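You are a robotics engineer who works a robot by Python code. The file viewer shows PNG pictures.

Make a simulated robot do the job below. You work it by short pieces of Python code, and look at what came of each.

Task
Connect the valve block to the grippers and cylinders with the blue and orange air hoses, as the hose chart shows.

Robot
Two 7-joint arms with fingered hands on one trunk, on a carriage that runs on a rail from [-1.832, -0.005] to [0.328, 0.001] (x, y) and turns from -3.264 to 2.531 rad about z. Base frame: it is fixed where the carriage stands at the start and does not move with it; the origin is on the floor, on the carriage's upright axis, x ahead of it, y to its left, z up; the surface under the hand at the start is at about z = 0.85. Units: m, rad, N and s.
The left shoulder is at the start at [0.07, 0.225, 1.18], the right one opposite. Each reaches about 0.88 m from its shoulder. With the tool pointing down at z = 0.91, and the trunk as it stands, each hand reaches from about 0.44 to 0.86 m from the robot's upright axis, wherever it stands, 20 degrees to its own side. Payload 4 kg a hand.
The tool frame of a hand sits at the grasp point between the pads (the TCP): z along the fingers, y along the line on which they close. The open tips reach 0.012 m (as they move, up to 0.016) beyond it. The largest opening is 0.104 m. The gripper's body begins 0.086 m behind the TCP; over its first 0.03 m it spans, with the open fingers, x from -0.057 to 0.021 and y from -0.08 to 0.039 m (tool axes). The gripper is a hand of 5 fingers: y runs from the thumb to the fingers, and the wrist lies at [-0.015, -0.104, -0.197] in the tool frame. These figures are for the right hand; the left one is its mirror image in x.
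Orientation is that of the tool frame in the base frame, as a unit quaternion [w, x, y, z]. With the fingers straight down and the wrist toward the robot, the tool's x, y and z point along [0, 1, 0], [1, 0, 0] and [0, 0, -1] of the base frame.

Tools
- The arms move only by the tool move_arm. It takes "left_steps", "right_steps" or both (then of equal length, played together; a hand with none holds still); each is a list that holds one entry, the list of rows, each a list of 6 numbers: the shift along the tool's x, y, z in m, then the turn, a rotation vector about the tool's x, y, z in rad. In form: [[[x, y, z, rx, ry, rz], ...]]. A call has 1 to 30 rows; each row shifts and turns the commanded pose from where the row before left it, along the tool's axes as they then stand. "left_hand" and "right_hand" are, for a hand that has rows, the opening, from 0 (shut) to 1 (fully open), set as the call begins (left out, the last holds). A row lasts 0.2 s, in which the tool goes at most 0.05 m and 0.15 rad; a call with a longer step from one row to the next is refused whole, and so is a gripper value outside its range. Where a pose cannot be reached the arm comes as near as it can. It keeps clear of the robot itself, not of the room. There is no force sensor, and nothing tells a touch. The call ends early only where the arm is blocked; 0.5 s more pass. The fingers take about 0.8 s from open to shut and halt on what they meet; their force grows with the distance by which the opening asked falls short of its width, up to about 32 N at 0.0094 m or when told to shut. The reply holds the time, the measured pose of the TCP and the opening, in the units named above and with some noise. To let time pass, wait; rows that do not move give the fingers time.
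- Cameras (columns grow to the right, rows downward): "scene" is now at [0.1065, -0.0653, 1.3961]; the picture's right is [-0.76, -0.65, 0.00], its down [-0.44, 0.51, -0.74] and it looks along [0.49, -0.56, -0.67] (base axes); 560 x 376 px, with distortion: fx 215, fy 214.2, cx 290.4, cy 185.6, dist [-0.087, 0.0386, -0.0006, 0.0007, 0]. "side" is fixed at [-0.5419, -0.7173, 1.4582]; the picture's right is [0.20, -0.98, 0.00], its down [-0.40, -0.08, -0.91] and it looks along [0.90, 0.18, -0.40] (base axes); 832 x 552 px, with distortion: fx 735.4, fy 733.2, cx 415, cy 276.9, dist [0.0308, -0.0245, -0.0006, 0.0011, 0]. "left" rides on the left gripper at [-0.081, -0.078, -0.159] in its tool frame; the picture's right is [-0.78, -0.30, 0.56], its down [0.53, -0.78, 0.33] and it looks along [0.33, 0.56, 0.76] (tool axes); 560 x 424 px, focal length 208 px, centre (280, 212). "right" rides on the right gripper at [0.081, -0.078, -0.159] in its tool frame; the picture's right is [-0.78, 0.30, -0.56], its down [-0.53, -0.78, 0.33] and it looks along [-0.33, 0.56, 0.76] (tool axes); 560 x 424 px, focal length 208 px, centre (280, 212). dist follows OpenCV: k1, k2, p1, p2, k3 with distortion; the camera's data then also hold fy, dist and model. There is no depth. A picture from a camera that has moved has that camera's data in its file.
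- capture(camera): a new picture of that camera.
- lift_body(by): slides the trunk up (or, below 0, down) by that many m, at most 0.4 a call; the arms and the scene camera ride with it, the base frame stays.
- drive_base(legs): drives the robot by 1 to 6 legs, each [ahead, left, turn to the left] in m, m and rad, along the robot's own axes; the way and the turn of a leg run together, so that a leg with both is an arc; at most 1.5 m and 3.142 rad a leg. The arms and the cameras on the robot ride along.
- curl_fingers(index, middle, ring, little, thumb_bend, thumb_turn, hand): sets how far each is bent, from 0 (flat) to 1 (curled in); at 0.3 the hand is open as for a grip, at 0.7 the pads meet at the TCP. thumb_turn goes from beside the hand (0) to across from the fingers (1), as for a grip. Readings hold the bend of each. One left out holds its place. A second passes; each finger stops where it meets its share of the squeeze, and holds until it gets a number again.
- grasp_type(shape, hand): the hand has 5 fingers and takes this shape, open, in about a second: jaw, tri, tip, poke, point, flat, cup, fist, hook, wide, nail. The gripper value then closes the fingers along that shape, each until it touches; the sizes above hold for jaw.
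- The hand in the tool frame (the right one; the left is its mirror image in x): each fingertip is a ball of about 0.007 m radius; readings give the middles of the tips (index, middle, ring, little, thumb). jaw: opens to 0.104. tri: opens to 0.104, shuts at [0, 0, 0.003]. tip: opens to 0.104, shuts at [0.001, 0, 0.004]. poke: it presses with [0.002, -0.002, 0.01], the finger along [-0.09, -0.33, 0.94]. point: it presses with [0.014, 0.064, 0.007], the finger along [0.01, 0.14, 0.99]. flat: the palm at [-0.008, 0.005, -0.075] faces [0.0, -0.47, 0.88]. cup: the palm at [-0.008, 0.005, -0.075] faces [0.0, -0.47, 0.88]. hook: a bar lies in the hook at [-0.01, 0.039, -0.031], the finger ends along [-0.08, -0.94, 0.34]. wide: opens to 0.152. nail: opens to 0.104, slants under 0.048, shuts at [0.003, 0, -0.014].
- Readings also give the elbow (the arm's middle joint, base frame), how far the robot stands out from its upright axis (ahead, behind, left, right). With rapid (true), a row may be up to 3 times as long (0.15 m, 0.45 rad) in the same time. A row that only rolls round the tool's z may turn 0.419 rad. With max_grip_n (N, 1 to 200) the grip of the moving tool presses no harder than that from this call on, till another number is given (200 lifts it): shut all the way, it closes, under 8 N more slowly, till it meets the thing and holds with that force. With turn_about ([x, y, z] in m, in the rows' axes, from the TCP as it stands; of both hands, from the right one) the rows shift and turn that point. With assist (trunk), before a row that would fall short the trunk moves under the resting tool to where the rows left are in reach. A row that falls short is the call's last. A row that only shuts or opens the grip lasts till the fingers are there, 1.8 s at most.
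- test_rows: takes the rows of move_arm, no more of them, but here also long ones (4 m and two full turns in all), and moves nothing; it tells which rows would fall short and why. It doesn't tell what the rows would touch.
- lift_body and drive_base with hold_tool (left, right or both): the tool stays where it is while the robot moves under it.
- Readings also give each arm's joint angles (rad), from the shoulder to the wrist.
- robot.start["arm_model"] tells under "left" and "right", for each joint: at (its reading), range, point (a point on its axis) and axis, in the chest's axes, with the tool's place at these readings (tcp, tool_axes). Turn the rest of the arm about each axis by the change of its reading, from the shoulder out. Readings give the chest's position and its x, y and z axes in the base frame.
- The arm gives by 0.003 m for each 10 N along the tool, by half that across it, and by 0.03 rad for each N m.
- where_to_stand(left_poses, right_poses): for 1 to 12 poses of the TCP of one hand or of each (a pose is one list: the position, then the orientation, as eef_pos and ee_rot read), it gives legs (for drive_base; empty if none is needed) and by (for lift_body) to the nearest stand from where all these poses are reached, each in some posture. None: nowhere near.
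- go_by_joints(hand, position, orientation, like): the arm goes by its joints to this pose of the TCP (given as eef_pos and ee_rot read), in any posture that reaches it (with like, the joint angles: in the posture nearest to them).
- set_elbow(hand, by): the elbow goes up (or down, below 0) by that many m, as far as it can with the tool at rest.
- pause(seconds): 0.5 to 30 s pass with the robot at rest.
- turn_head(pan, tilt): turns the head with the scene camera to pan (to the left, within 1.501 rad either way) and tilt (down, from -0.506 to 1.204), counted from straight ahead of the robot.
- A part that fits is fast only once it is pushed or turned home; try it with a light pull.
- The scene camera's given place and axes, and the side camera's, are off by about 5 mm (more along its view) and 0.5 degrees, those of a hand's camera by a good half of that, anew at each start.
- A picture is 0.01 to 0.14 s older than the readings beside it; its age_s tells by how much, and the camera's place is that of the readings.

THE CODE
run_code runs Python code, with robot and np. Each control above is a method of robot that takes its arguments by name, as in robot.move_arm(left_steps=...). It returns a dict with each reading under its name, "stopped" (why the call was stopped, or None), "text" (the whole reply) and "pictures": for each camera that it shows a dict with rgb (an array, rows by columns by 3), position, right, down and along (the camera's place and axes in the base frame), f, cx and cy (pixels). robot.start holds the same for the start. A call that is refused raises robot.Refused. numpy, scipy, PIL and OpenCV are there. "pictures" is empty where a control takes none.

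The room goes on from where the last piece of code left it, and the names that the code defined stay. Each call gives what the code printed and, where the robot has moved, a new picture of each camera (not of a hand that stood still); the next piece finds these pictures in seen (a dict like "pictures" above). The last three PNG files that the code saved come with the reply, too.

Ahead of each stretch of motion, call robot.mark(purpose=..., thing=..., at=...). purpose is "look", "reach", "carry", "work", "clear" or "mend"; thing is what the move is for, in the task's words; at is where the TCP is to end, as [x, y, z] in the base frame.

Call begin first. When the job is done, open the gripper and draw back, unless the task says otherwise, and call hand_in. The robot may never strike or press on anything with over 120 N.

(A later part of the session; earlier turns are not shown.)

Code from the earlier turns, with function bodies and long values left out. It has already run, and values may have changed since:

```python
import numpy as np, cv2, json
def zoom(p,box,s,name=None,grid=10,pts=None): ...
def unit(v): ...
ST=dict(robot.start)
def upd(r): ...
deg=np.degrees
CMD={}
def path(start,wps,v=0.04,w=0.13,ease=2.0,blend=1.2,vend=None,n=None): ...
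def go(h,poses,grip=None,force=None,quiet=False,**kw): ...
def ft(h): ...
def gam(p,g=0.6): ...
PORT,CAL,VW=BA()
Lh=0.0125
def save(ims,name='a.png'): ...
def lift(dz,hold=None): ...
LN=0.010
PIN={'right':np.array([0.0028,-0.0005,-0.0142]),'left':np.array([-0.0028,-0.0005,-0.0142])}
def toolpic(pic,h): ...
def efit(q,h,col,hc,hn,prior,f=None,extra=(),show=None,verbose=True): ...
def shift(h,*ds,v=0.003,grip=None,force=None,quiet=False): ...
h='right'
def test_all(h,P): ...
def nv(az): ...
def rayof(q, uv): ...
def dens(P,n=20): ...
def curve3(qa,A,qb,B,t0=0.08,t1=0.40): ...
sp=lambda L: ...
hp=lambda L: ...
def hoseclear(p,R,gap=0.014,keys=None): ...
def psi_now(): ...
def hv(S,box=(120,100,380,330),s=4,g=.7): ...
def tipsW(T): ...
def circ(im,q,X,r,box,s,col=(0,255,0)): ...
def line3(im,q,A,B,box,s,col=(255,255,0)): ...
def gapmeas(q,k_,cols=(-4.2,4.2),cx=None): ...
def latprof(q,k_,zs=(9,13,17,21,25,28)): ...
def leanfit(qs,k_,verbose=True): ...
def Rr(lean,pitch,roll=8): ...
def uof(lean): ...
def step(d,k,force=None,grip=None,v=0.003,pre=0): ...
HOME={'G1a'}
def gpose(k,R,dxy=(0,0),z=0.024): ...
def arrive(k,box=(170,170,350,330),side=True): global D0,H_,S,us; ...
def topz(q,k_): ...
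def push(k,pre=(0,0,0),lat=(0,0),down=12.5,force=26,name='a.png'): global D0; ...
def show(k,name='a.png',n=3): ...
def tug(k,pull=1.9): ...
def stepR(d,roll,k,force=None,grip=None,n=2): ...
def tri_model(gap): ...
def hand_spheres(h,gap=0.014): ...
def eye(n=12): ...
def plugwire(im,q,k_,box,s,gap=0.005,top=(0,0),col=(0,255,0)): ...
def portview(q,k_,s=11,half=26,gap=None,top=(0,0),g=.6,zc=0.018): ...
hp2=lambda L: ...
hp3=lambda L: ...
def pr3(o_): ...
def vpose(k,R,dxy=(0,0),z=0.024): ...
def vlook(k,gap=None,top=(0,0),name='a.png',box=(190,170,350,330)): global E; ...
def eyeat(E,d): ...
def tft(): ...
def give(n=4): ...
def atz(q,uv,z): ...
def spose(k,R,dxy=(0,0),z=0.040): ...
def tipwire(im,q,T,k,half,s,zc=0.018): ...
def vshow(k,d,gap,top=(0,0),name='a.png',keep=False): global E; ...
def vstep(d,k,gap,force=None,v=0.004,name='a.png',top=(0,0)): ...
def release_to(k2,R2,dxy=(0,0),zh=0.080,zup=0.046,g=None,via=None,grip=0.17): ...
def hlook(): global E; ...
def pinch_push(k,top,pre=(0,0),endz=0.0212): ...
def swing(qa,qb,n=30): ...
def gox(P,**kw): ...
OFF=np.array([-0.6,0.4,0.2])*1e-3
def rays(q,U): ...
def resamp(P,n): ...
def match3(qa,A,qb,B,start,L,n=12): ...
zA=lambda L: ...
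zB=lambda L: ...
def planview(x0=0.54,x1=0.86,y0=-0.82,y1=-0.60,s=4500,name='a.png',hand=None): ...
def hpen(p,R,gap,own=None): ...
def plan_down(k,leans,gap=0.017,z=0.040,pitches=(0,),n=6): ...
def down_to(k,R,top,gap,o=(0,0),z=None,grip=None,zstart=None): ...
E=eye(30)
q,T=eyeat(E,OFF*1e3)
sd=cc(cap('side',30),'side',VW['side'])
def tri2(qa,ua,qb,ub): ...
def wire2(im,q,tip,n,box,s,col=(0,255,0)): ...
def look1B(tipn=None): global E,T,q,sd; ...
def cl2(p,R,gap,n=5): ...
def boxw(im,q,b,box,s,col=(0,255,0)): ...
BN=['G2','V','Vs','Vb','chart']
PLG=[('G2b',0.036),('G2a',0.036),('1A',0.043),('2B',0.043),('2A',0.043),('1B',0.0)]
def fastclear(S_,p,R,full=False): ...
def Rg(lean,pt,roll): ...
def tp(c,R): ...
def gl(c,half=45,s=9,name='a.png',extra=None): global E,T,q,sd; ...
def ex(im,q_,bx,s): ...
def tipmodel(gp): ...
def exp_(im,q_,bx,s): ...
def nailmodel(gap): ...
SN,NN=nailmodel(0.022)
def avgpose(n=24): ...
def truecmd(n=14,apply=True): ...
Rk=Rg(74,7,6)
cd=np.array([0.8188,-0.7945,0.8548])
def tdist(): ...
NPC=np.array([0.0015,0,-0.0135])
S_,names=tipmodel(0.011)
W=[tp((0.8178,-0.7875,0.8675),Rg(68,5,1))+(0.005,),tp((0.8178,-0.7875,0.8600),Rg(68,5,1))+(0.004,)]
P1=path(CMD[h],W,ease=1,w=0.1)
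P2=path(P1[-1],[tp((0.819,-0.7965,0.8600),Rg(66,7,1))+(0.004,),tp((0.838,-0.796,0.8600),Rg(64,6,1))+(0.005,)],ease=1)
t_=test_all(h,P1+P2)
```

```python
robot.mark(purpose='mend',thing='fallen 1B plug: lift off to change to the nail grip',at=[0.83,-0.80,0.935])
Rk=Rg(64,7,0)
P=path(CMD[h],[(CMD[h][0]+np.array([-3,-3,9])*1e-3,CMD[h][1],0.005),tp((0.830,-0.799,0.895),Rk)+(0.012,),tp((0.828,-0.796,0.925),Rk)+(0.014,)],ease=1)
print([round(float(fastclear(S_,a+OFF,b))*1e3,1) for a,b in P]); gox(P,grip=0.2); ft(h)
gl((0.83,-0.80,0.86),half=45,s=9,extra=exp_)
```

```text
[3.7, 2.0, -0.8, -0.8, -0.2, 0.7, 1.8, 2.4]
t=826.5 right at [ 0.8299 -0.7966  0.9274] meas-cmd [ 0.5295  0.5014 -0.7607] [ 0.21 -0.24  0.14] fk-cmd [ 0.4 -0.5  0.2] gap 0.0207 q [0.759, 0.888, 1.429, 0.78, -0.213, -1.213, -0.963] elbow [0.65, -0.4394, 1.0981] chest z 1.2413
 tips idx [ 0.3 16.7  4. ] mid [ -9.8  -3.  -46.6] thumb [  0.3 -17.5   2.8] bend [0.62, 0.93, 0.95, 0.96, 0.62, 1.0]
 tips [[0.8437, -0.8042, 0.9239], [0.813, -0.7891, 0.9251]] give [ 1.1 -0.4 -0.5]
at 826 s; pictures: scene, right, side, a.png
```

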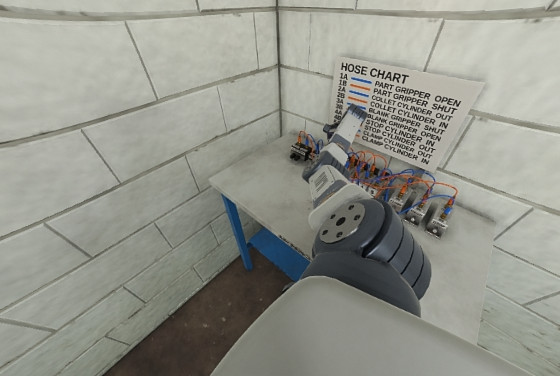

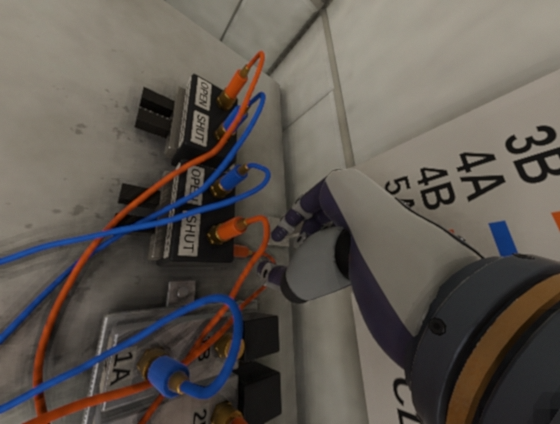

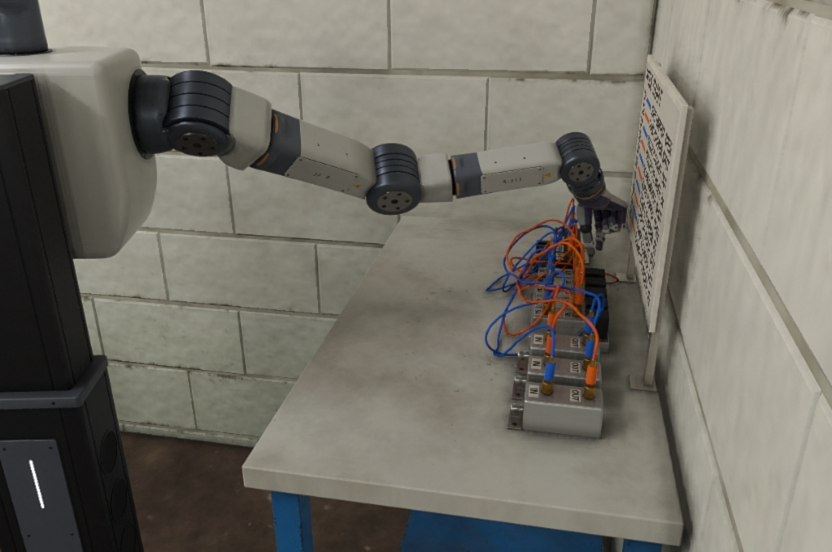

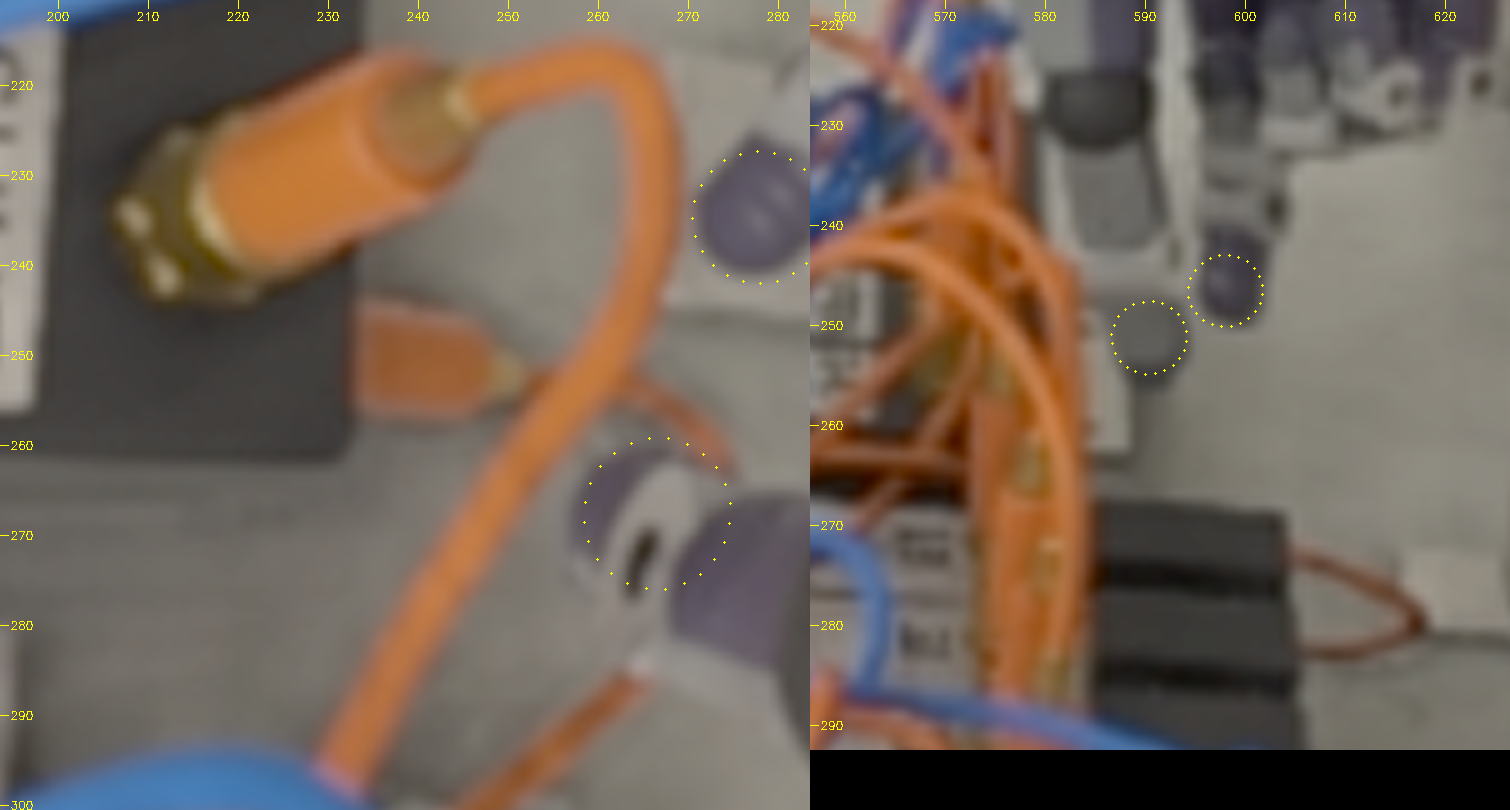

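```python
for nm,uv in (('tail end',(252,252.2)),('rear',(245,251.3)),('body',(234,249.9)),('hose',(264,253.5)),('hose',(274,262))):
    print(nm,[atz(q,uv,z).round(4).tolist() for z in (0.8543,0.858)])
print(PIN)
```

```text
tail end [[0.8367, -0.8203, 0.8543], [0.8361, -0.8179, 0.858]]
rear [[0.8373, -0.8103, 0.8543], [0.8366, -0.8081, 0.858]]
body [[0.8381, -0.7956, 0.8543], [0.8374, -0.7936, 0.858]]
hose [[0.836, -0.8386, 0.8543], [0.8354, -0.8359, 0.858]]
hose [[0.8257, -0.8546, 0.8543], [0.8253, -0.8517, 0.858]]
{'right': array([ 0.0028, -0.0005, -0.0142]), 'left': array([-0.0028, -0.0005, -0.0142])}
at 826 s; pictures: none, as the robot has not moved
```

```python
NPC=PIN[h].copy()
def npz(c,R): return (np.array(c,float)-R@NPC-OFF,R)
Rk=Rg(78,9,0); cg=np.array([0.8378,-0.8005,0.8555])
hov=npz((0.836,-0.793,0.945),Rk)
P=path(CMD[h],[hov],v=0.012,ease=1.2); print(test_all(h,P)[:100].split('\n')[0],test_all(h,path(CMD[h],[npz(cg+[0,0,0.075],Rk)],v=0.02))[:100].split('\n')[0])
for z in (0.945,0.92,0.90,0.88,0.8555):
    c_=np.array([0.8378,np.interp(z,[0.8555,0.88,0.945],[-0.8005,-0.797,-0.793]),z]); o,ix=fastclear(SN,c_-Rk@NPC,Rk,True); print(z,[(n_,round(float(a)*1e3,1),NN[i]) for a,n_,i in sorted(zip(o,BN+[a for a,b in PLG],ix))[:3]])
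```

```text
every row is in reach every row is in reach
0.945 [('chart', 3.6, 'little'), ('G2a', 27.9, 'index'), ('G2b', 29.4, 'thumb')]
0.92 [('chart', 2.5, 'little'), ('Vs', 20.1, 'thumb'), ('G2a', 22.2, 'index')]
0.9 [('chart', 2.4, 'little'), ('Vs', 14.5, 'thumb'), ('V', 14.9, 'thumb')]
0.88 [('chart', 4.4, 'palm'), ('G2b', 5.7, 'palm'), ('V', 10.9, 'thumb')]
0.8555 [('G2b', 6.5, 'palm'), ('V', 8.1, 'thumb'), ('Vb', 8.1, 'thumb')]
at 826 s; pictures: scene, side
```

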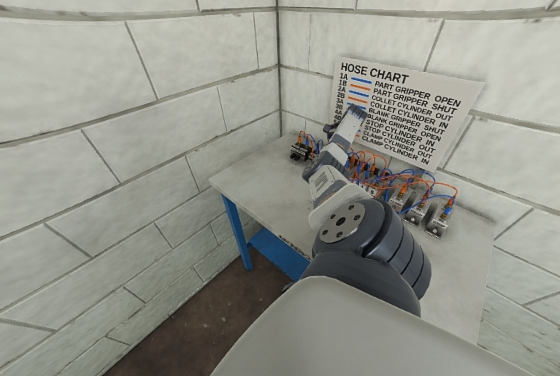

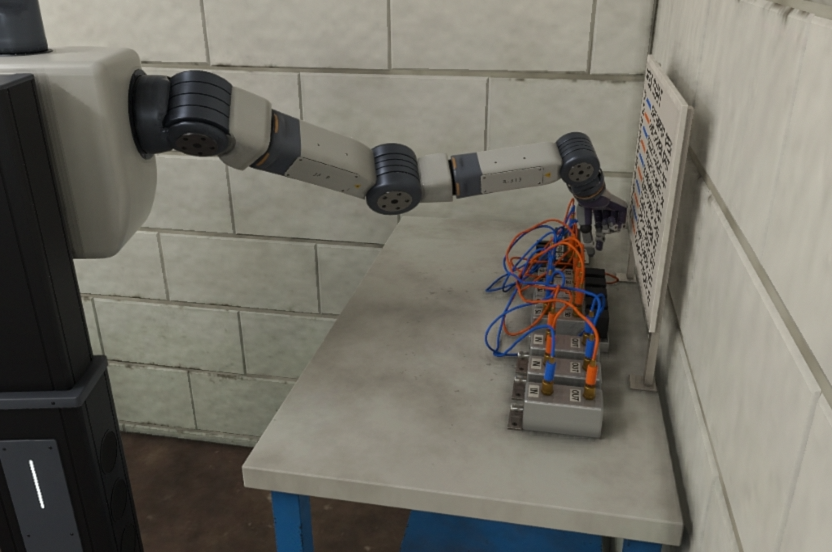

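```python
robot.mark(purpose='mend',thing='fallen 1B plug: pick it up with the nail grip',at=[0.838,-0.80,0.842])
hov=npz((0.8378,-0.791,0.950),Rk)
gox(path(CMD[h],[hov],v=0.012,ease=1.2),quiet=True)
upd(robot.grasp_type(shape='nail',hand=h)); SHAPE='nail'
go(h,[npz((0.8378,-0.793,0.948),Rk),npz((0.8378,-0.7945,0.945),Rk)],grip=0.22,force=200,quiet=True); ft(h)
lift(-0.06); truecmd(8)
gl((0.838,-0.80,0.86),half=40,s=10,extra=exp_)
```

```text
tips idx [  1.1  29.2 -13.2] mid [ -9.8  -3.  -46.6] thumb [  0.6 -29.  -13.6] bend [0.61, 0.93, 0.95, 0.96, 0.41, 1.0]
chest [0.3269, -0.0002, 1.184] [0.328, 0.001, np.float64(0.23542385401623006), 1.1809999999999998]
40 resid 0.00046 true-CMD [-0.02  0.01  0.37] [-0.02 -0.02  0.01]
 tips [[0.8554, -0.799, 0.8854], [0.82, -0.7917, 0.8862]] give [ 0.6 -0.5  0.2]
at 831 s; pictures: scene, right, left, side, a.png
```

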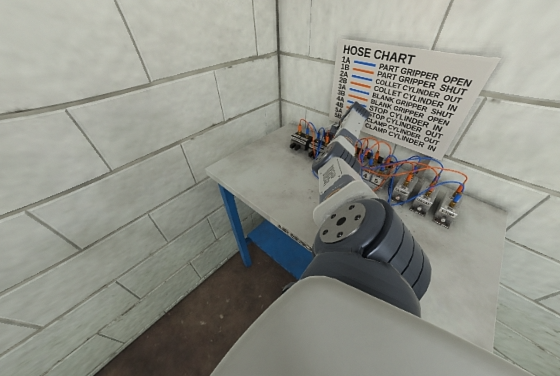

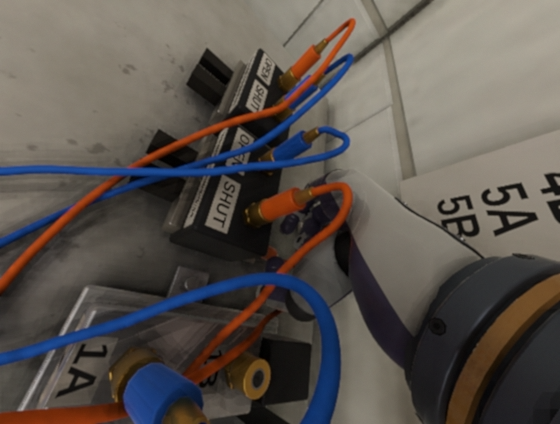

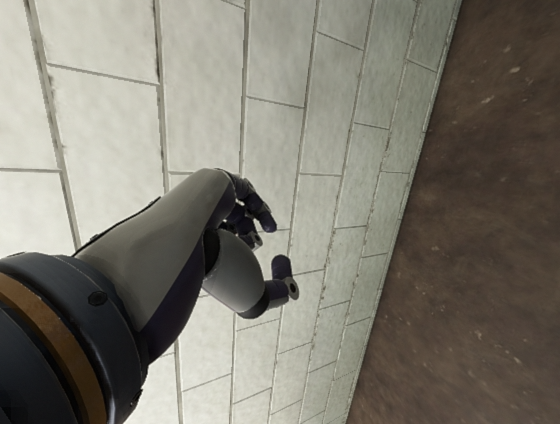

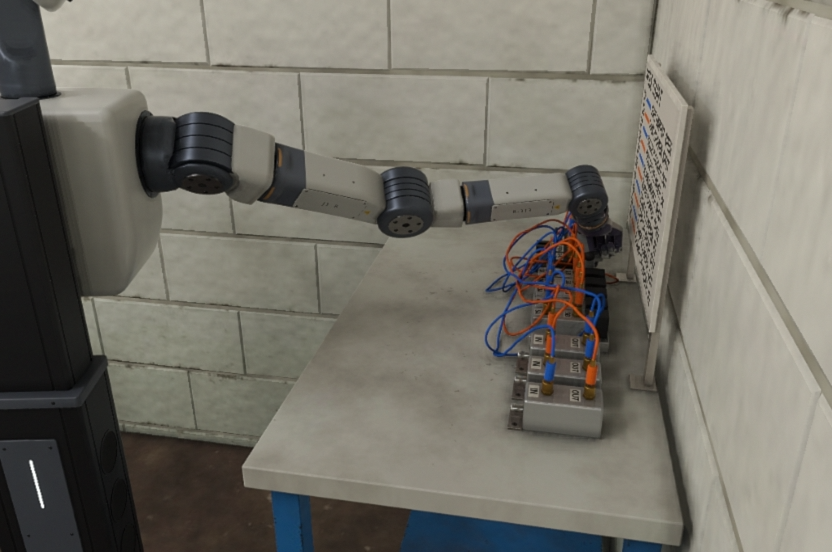

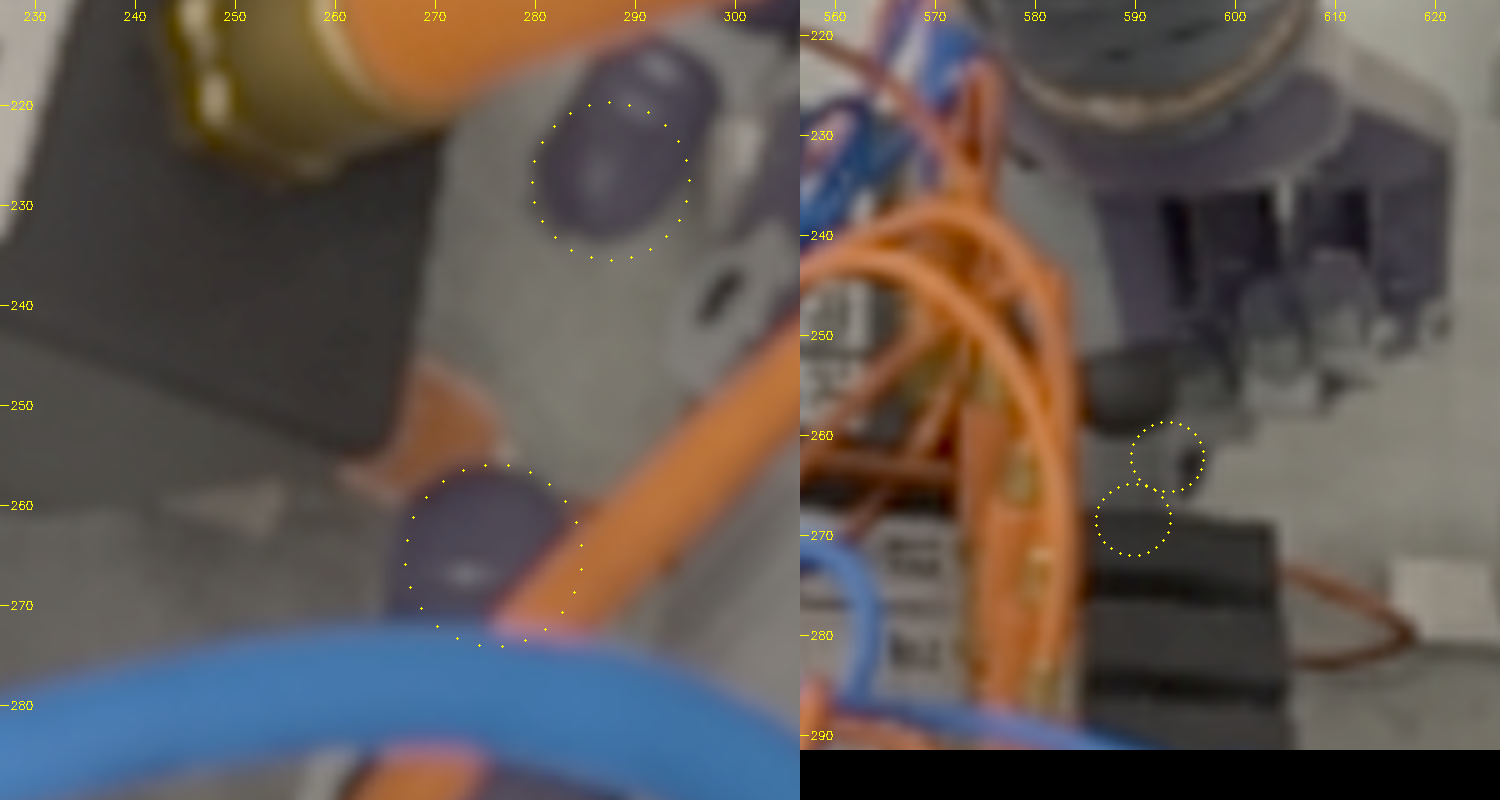

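```python
for nm,uv in (('rear',(272,252.5)),('tail',(280,255.5))):
    print(nm,[atz(q,uv,z).round(4).tolist() for z in (0.8543,0.858)])
Rk=Rg(80,9,0); cg=np.array([0.8378,-0.8005,0.8555])
P=path(CMD[h],[npz(cg+[0,0.001,0.013],Rk)+(0.010,),npz(cg,Rk)+(0.006,)],ease=1)
print([round(float(fastclear(SN,a+OFF,b))*1e3,1) for a,b in P]); r=gox(P); ft(h)
gl((0.838,-0.80,0.86),half=36,s=11,extra=exp_)
```

```text
rear [[0.8397, -0.8107, 0.8543], [0.8383, -0.8078, 0.858]]
tail [[0.8399, -0.8216, 0.8543], [0.8385, -0.8185, 0.858]]
[5.0, 5.1, 6.2, 6.7, 6.9]
t=832.8 right at [ 0.8372 -0.8054  0.8435] meas-cmd [-0.8264  0.498   1.7872] [ 0.1  -0.26 -0.4 ] fk-cmd [-0.4  0.   2.4] gap 0.0237 q [0.728, 1.075, 1.459, 0.374, -0.084, -1.089, -1.244] elbow [0.6159, -0.4802, 1.079] chest z 1.1833
 tips idx [  1.8  19.  -14.3] mid [ -8.7  -4.7 -46.9] thumb [  1.7 -18.5 -14.7] bend [0.72, 0.93, 0.95, 0.96, 0.5, 1.0]
 tips [[0.8568, -0.8048, 0.8577], [0.8199, -0.7984, 0.8581]] give [-0.  -0.1  1.9]
at 833 s; pictures: scene, right, side, a.png
```

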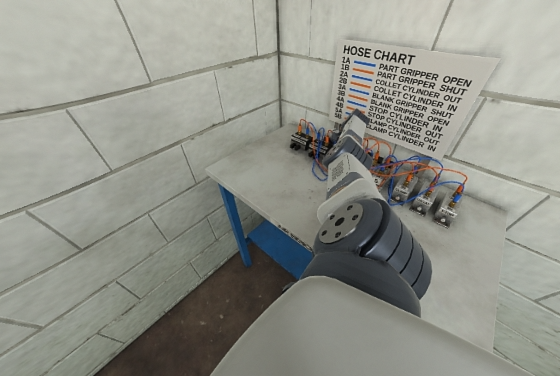

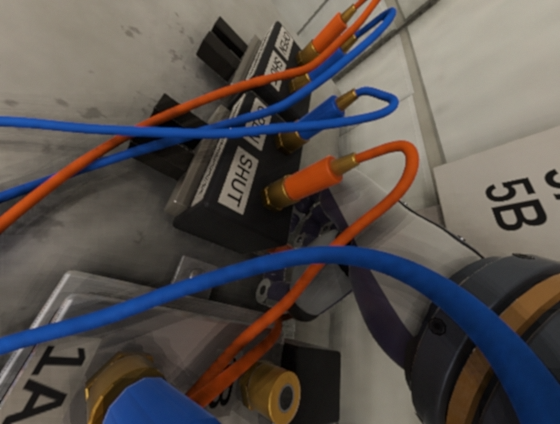

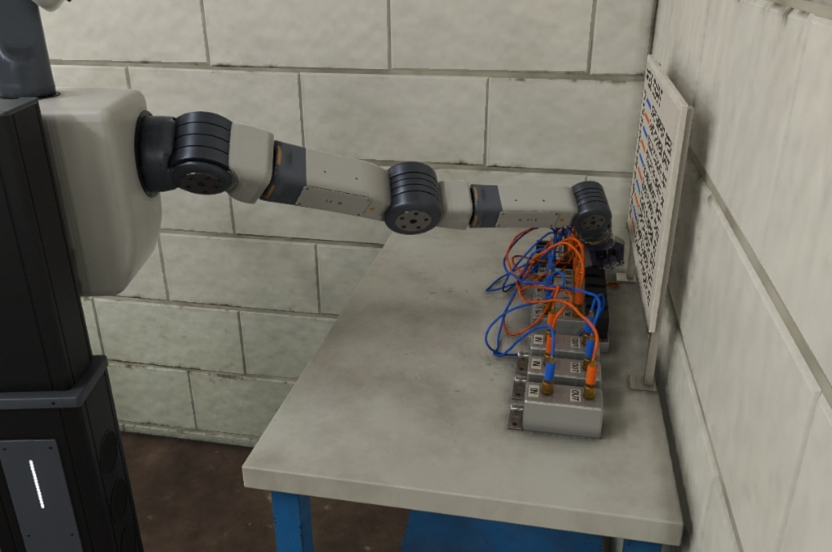

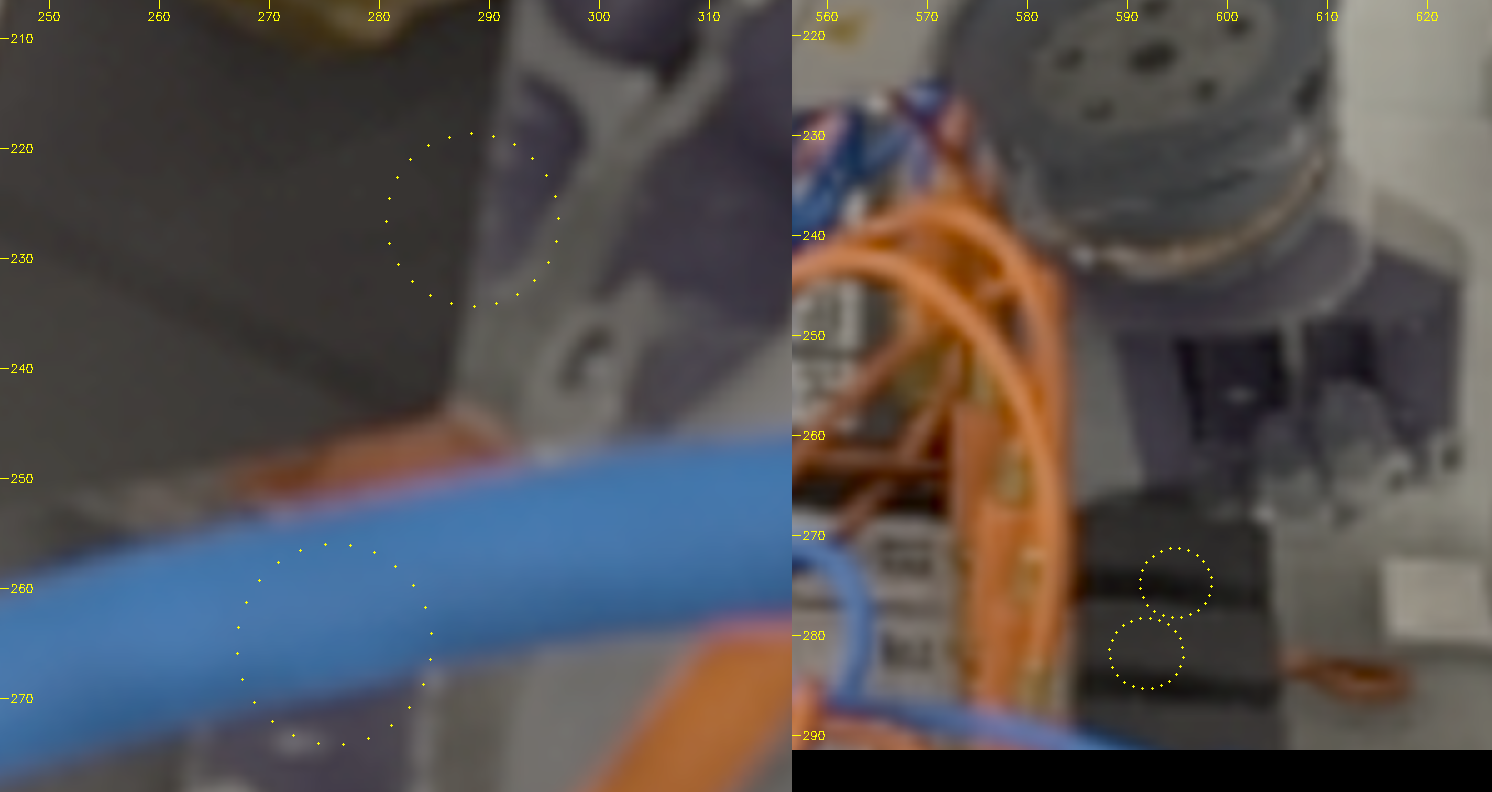

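```python
p,R=CMD[h]; T_=(p+[0,0,-0.0005],R)
go(h,[T_]*4,grip=0,force=7,quiet=True); ft(h); print(tdist(),ST[h+'_finger_gap'],give(0)[0].round(1))
if 0.004<ST[h+'_finger_gap']<0.0125:
    robot.mark(purpose='mend',thing='fallen 1B plug: lift it',at=[0.836,-0.80,0.875])
    go(h,[(T_[0]+np.array(d)*1e-3,R) for d in ((0,0,5),(0,0,13),(-1,1,22),(-2,2,31))]); ft(h); print(tdist())
gl((0.838,-0.80,0.886),half=36,s=11,extra=exp_)
```

```text
tips idx [  4.2  10.3 -15.6] mid [ -8.   -3.8 -54.6] thumb [  2.6 -12.7 -15.8] bend [0.75, 0.98, 1.0, 1.0, 0.5, 1.0]
23.1 0.0101 [-0.1 -0.5  1.8]
t=835.8 right at [ 0.8364 -0.8042  0.8713] meas-cmd [ 0.3736 -0.302  -0.9128] [ 0.04  0.02 -0.1 ] fk-cmd [-0.3  0.2 -0.7] gap 0.0092 q [0.763, 1.028, 1.415, 0.536, -0.093, -1.211, -1.229] elbow [0.6308, -0.4696, 1.0695] chest z 1.1826
 tips idx [  2.9  11.6 -12.7] mid [ -7.8  -3.1 -55.5] thumb [  2.3 -13.2 -15.6] bend [0.74, 0.98, 1.0, 1.0, 0.5, 1.0]
25.0
 tips [[0.8477, -0.8007, 0.8835], [0.8232, -0.7966, 0.8864]] give [ 0.6 -0.4 -1. ]
at 837 s; pictures: scene, right, side, a.png
```

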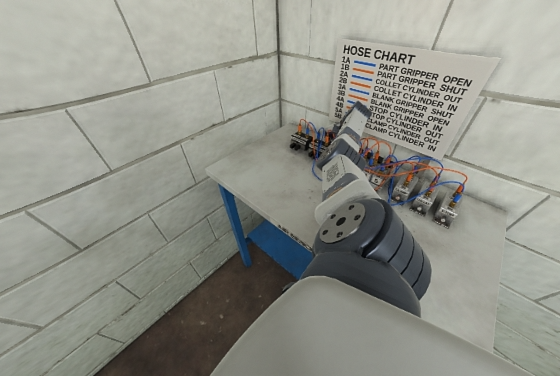

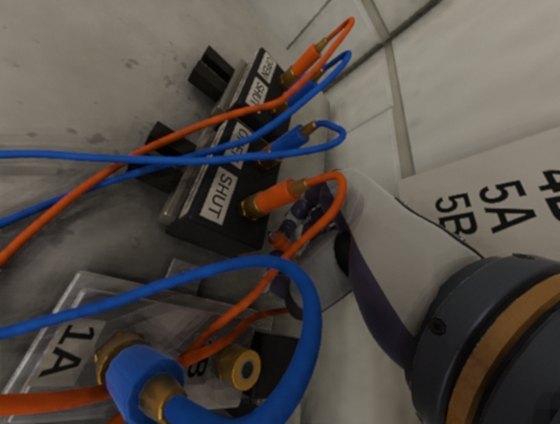

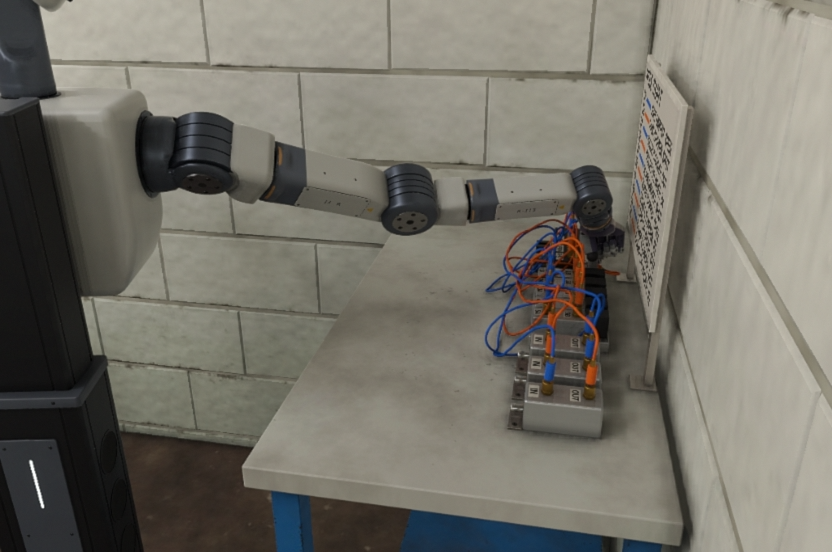

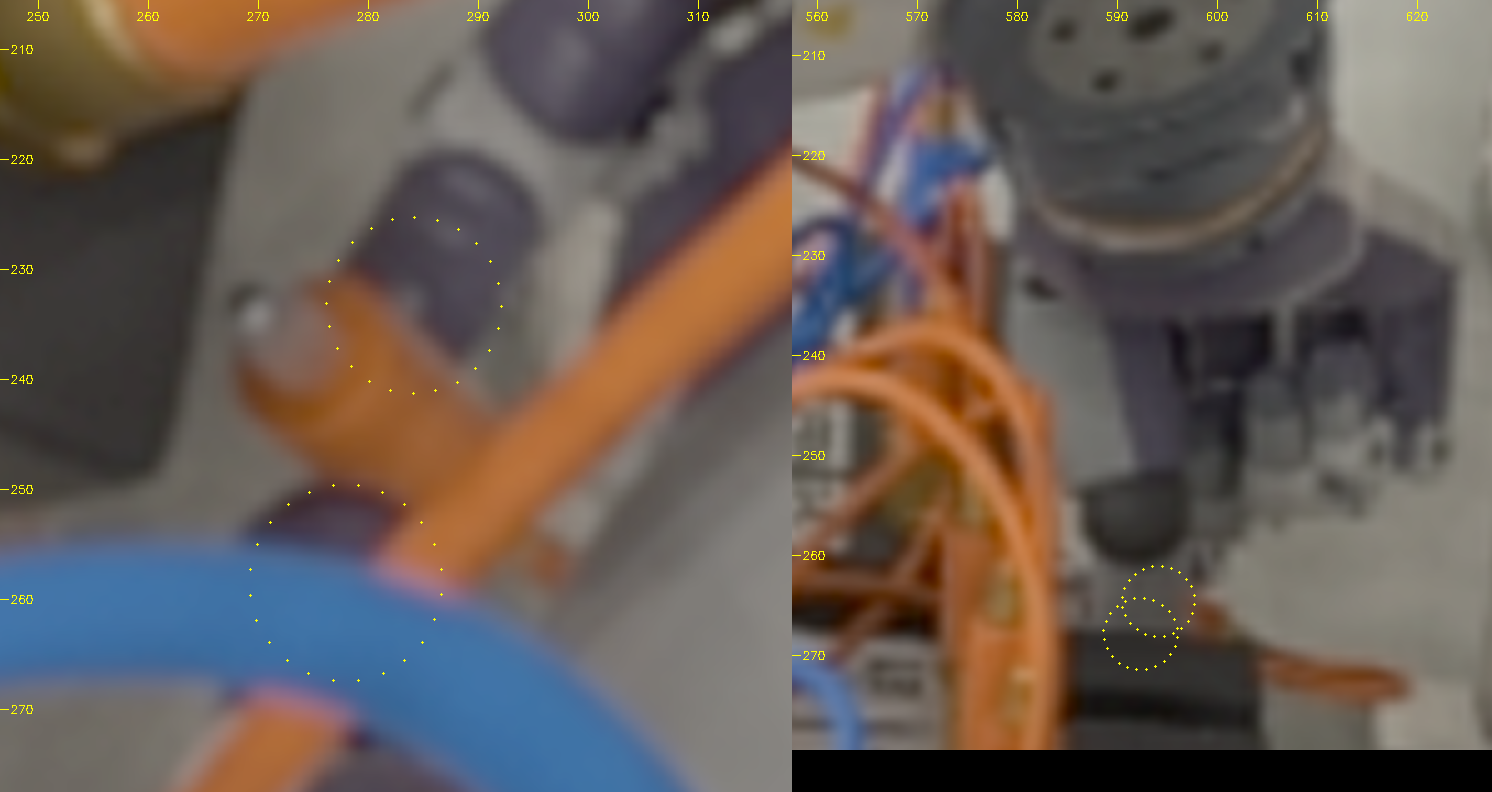

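```python
SC,NC=nailmodel(0.0105)
for i,n_ in enumerate(NC):
    pass
def plugcl(S_,names,p,R,ks=('1A','2A','2B','3A','3B','G2b'),ztop=0.043):
    X=S_[:,:3]@R.T+p; out=[]
    for kk in ks:
        c=PORT[kk]; zt=0.036 if kk in HOME else ztop; r_=np.linalg.norm(X[:,:2]-c[:2],axis=1)
        e=np.minimum(np.hypot(np.maximum(0,r_-0.0062),np.maximum(0,X[:,2]-c[2]-zt+0.010)),np.hypot(np.maximum(0,r_-0.003),np.maximum(0,X[:,2]-c[2]-zt-0.004)))-S_[:,3]; i=e.argmin(); out.append((round(float(e[i])*1e3,1),kk,names[i]))
    return sorted(out)
for pt in (45,55,62,70,78):
    res=[]
    for lean in range(40,115,5):
        R_=Rg(lean,pt,0); c=min([plugcl(SC,NC,PORT['1B']+[0,0,z]-R_@NPC,R_)[0] for z in (0.013,0.02,0.03)]); res.append((c,lean))
    print(pt,sorted(res,reverse=True)[:4])
```

```text
45 [((3.3, '2B', 'thumb'), 70), ((3.0, '1A', 'thumb'), 65), ((1.2, '2B', 'thumb'), 75), ((-0.1, '1A', 'thumb'), 60)]
55 [((3.3, '1A', 'thumb'), 70), ((1.5, '2A', 'thumb'), 75), ((-0.3, '1A', 'thumb'), 65), ((-1.1, '2A', 'thumb'), 80)]
62 [((2.8, '2A', 'thumb'), 70), ((-0.0, '2A', 'thumb'), 75), ((-0.3, '1A', 'thumb'), 65), ((-2.6, '2A', 'thumb'), 80)]
70 [((2.2, '1A', 'thumb'), 70), ((-0.3, '2A', 'thumb'), 75), ((-1.8, '1A', 'thumb'), 65), ((-3.6, '2A', 'thumb'), 80)]
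78 [((2.2, '1A', 'thumb'), 70), ((-0.2, '2A', 'thumb'), 75), ((-1.5, '1A', 'thumb'), 65), ((-3.2, '2A', 'thumb'), 80)]
at 837 s; pictures: none, as the robot has not moved
```

```python
robot.mark(purpose='mend',thing='1B plug: carry it back over port 1B',at=[0.764,-0.750,0.94])
Rk=Rg(76,10,0)
go(h,path(CMD[h],[npz((0.829,-0.796,0.897),Rk)+(0.008,),npz((0.822,-0.790,0.903),Rk)+(0.008,)],ease=1),grip=0,force=9,quiet=True); print(tdist())
lift(0.075); print(tdist())
Rk=Rg(70,10,0)
P=path(CMD[h],[npz((0.790,-0.765,0.980),Rk)+(0.012,),npz((0.766,-0.750,0.970),Rk)+(0.010,)],ease=1.4)
print([plugcl(SC,NC,a+OFF,b)[0] for a,b in P[::2]]); gox(P); ft(h); print(tdist())
gl((0.764,-0.752,0.955),half=50,s=8,extra=exp_)
```

```text
23.6
chest [0.3282, 0.0001, 1.2559] [0.328, 0.001, np.float64(0.23542385401623006), 1.2559999999999998]
23.3
[(35.3, 'G2b', 'index'), (31.4, 'G2b', 'index'), (28.5, '1A', 'thumb'), (22.0, '1A', 'thumb')]
t=842.2 right at [ 0.7647 -0.757   0.9558] meas-cmd [-0.5834 -1.5207 -0.5019] [-0.01 -0.2  -0.02] fk-cmd [ 0.1 -1.8 -1.1] gap 0.0081 q [0.663, 0.707, 1.524, 1.251, -0.138, -1.492, -1.178] elbow [0.6518, -0.3969, 1.0619] chest z 1.2559
 tips idx [  3.1  11.  -13.9] mid [ -8.3  -3.9 -54.7] thumb [  2.  -13.3 -15.9] bend [0.74, 0.98, 1.0, 1.0, 0.5, 1.0]
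24.4
 tips [[0.7769, -0.7537, 0.9687], [0.7538, -0.7461, 0.9708]] give [ 0.3 -2.1 -1. ]
at 845 s; pictures: scene, right, left, side, a.png
```

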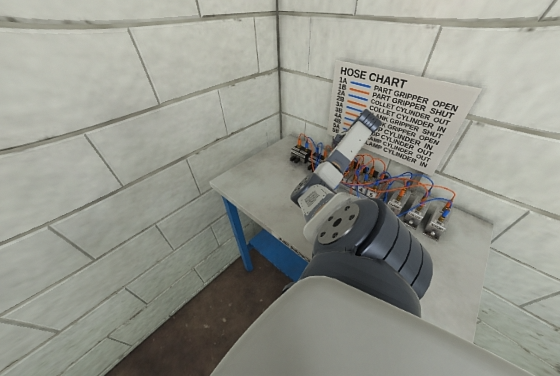

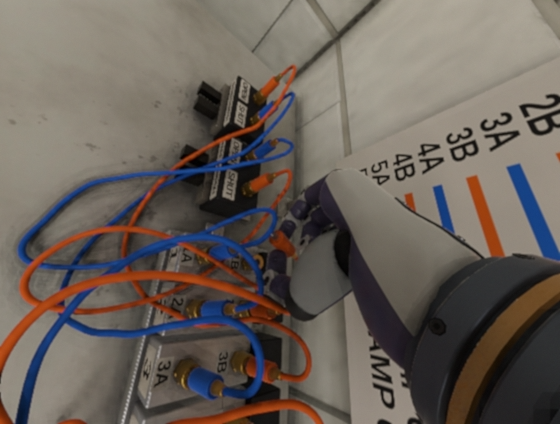

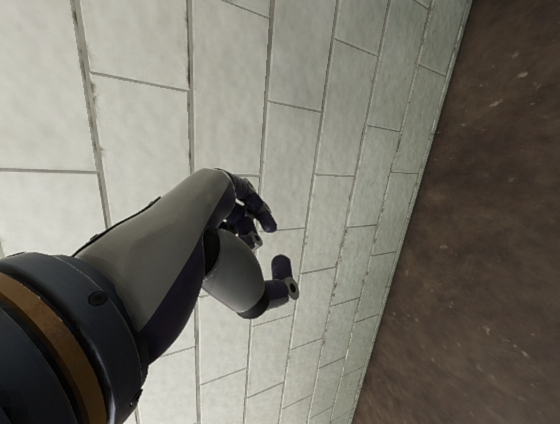

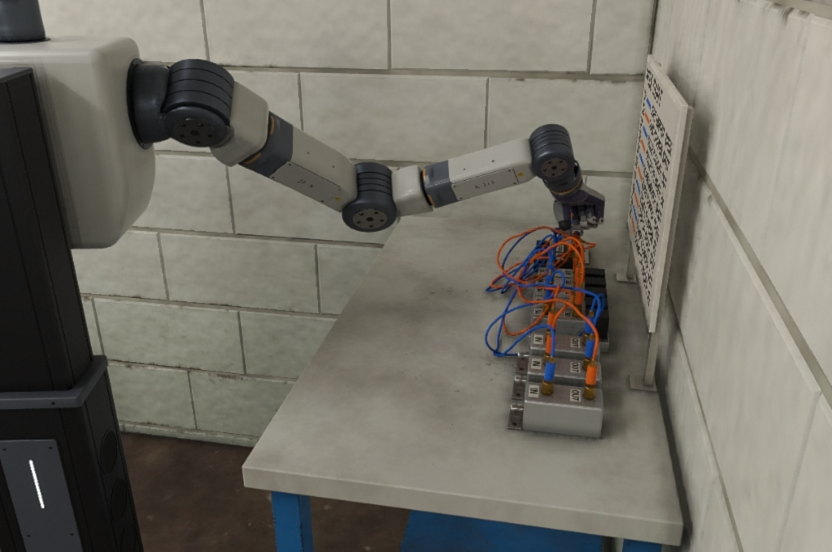

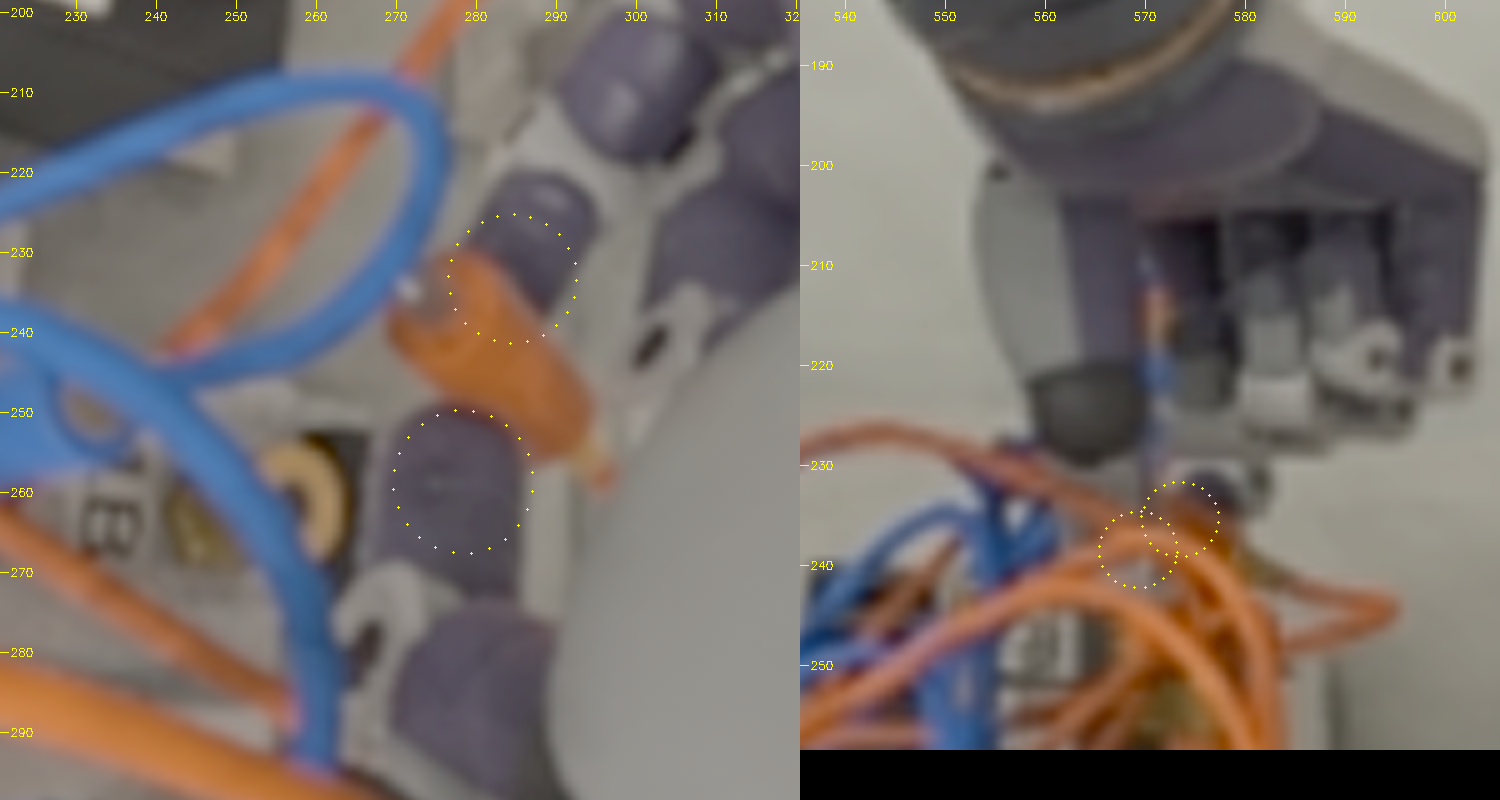

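```python
def fit_in(hc0,hn0,sn=0.3,extra=(),name='b.png'):
    f_=np.array(ST[h+'_fingertips']); m=(f_[0]+f_[4])/2; ax=unit(f_[0]-f_[4]); ims=[]
    def prior(c,n):
        d=m-c; d=d-n*(d@n); return [(d@ax)/0.0007,np.cross(ax,n)@d/0.002,(n@ax)/0.08]+list((n-unit(np.array(hn0,float)))/sn)
    hc,hn=efit(toolpic(E['pc'],h),h,'o',hc0,hn0,prior,f=f_,extra=extra,show=ims); print('   elev',deg(np.arctan2(hn[2],hn[0])).round(1),'pinch along',round((m-hc)@hn*1e3,1)); save(ims,name); return hc,hn
print(Lh,LN)
hc,hn=fit_in([0.0015,-0.001,-0.014],[0.78,0,-0.62],extra=[(Lh+LN,np.array([271.5,234.5]),0.7),(-Lh-0.010,np.array([295.5,257.5]),1.0)])
bx=(130,170,330,350); save([zoom(gam(q,.55),bx,5,grid=20),zoom(gam(sd,.6),(500,205,610,300),9,grid=10)],'a.png'); q5=q
```

```text
0.0125 0.01
 in hand mm [  3.7  -1.  -17.3] n [ 0.873 -0.076 -0.482] a 118.9 tip [ 23.4  -2.7 -28.2] fat [-0.07  0.28] pts 44 4 rms 0.24
   elev -28.9 pinch along -2.2
at 845 s; pictures: b.png, a.png
```

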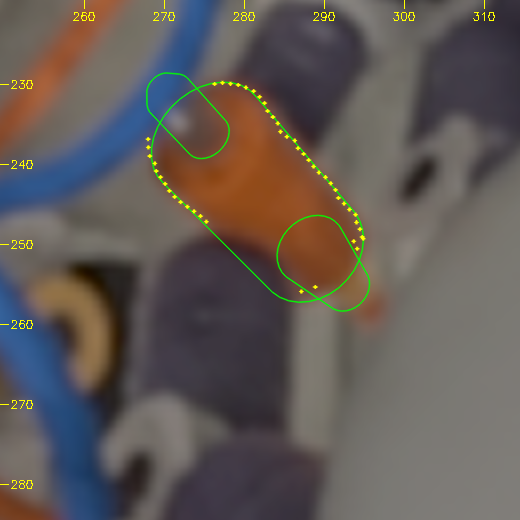

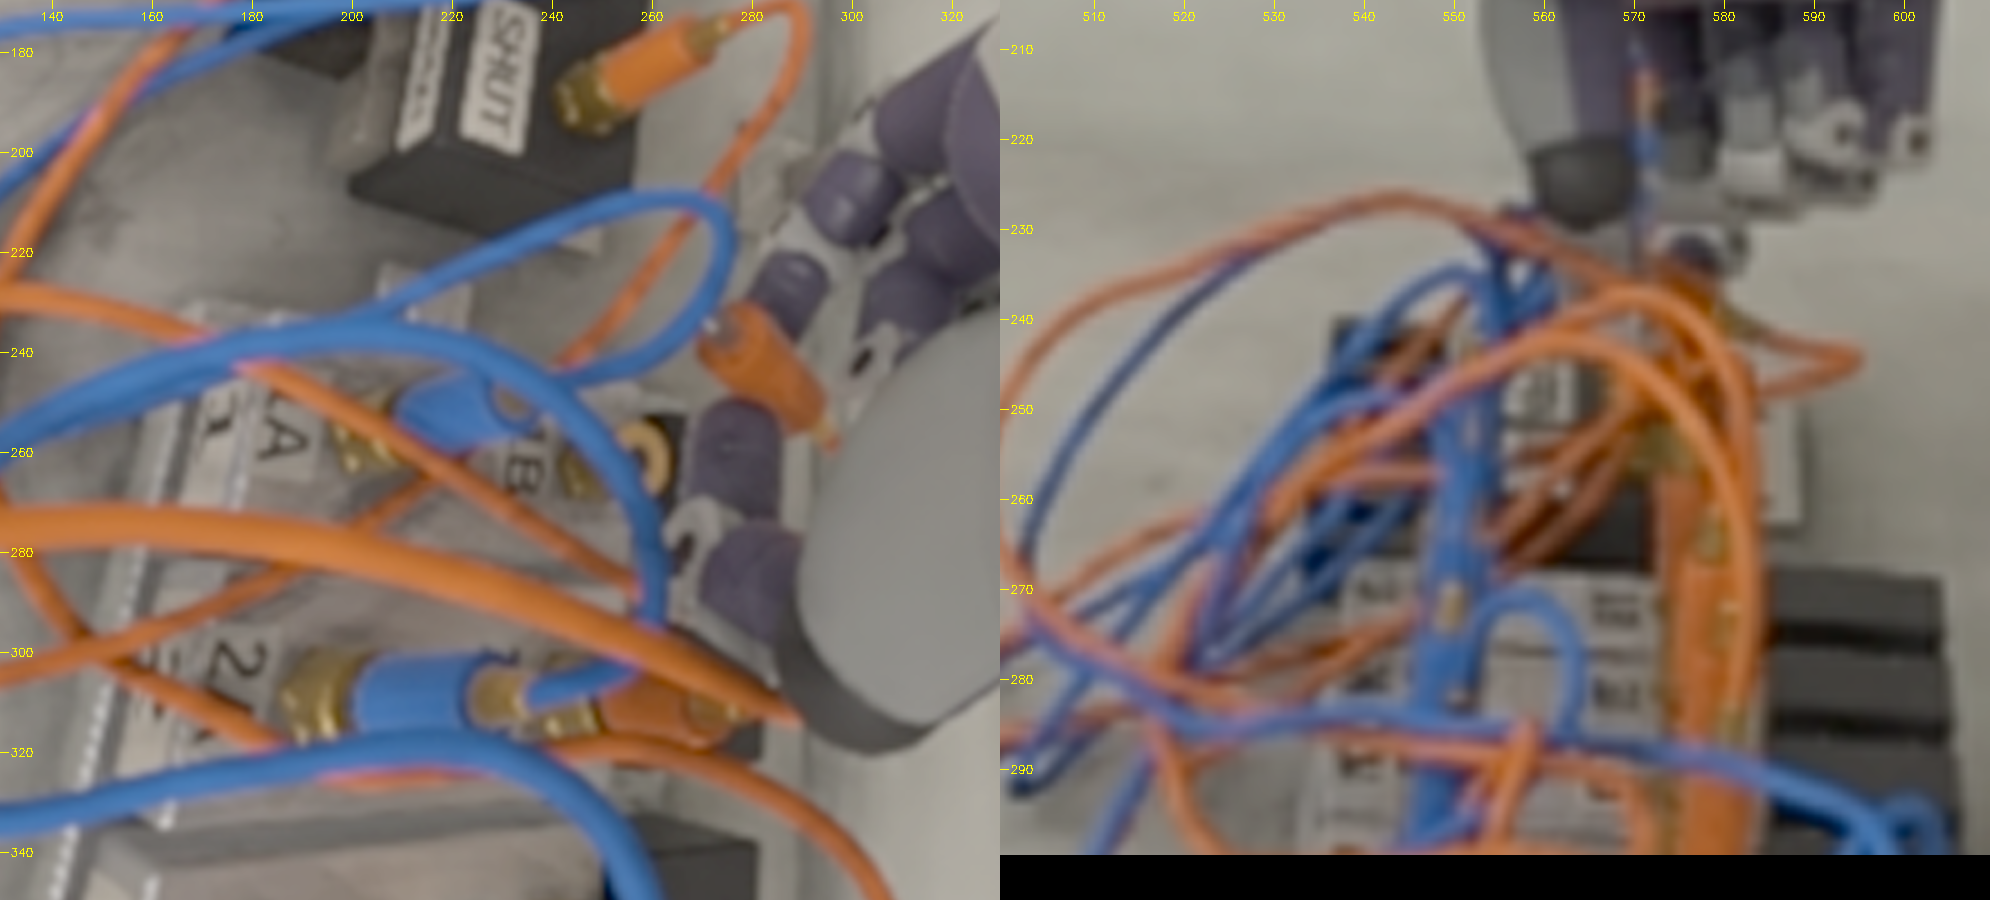

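```python
robot.mark(purpose='mend',thing='1B plug: turn it nipple-down on the rim of its fitting',at=[0.765,-0.745,0.902])
def held(c,R,pt_=None):   # command pose that puts the pinch point (tool) at c
    f_=np.array(ST[h+'_fingertips']); m=(f_[0]+f_[4])/2 if pt_ is None else pt_
    return (np.array(c,float)-R@m-OFF,R)
Rk=Rg(72,3,0); f_=np.array(ST[h+'_fingertips']); m=(f_[0]+f_[4])/2
d=-(Rk@hn); d[2]=0; d=unit(d); cp=PORT['1B']-d*0.0205; print(cp,deg(np.arctan2(-d[1],-d[0])))
P=path(CMD[h],[held(np.r_[cp[:2],0.950],Rk)+(0.008,),held(np.r_[cp[:2],0.934],Rk)+(0.007,)],ease=1.2)
print([plugcl(SC,NC,a+OFF,b)[0] for a,b in P[::2]],plugcl(SC,NC,held(np.r_[cp[:2],0.915],Rk)[0]+OFF,Rk)[:3]); gox(P); ft(h); print(tdist())
def exh(im,q_,bx,s):
    c_=T[0]+T[1]@hc; n_=T[1]@hn; wire2(im,q_,c_+n_*(Lh+LN),-n_,bx,s); circ(im,q_,PORT['1B'],0.007,bx,s,(255,255,0))
gl((0.762,-0.752,0.928),half=40,s=10,extra=exh)
```

```text
[ 0.7624 -0.7444  0.9192] 76.8623184979308
[(20.3, '1A', 'thumb'), (15.1, '1A', 'thumb'), (10.9, '2A', 'thumb'), (8.8, '2A', 'thumb')] [(4.8, '2A', 'thumb'), (14.0, '1A', 'thumb'), (16.4, '2B', 'thumb')]
t=846.4 right at [ 0.7637 -0.748   0.9173] meas-cmd [ 0.5953  0.2904 -1.7539] [-0.34  0.15 -0.07] fk-cmd [ 0.3 -1.5 -0.1] gap 0.0082 q [0.632, 0.737, 1.613, 1.133, -0.096, -1.501, -1.201] elbow [0.6409, -0.4034, 1.0632] chest z 1.256
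 tips idx [  3.6  10.2 -14.1] mid [ -7.5  -3.  -57.5] thumb [  3.6 -13.6 -14.7] bend [0.74, 1.0, 1.0, 1.0, 0.5, 1.0]
23.8
 tips [[0.7735, -0.7469, 0.932], [0.7509, -0.7395, 0.9326]] give [ 1.1 -1.  -1.1]
at 846 s; pictures: scene, right, side, a.png
```

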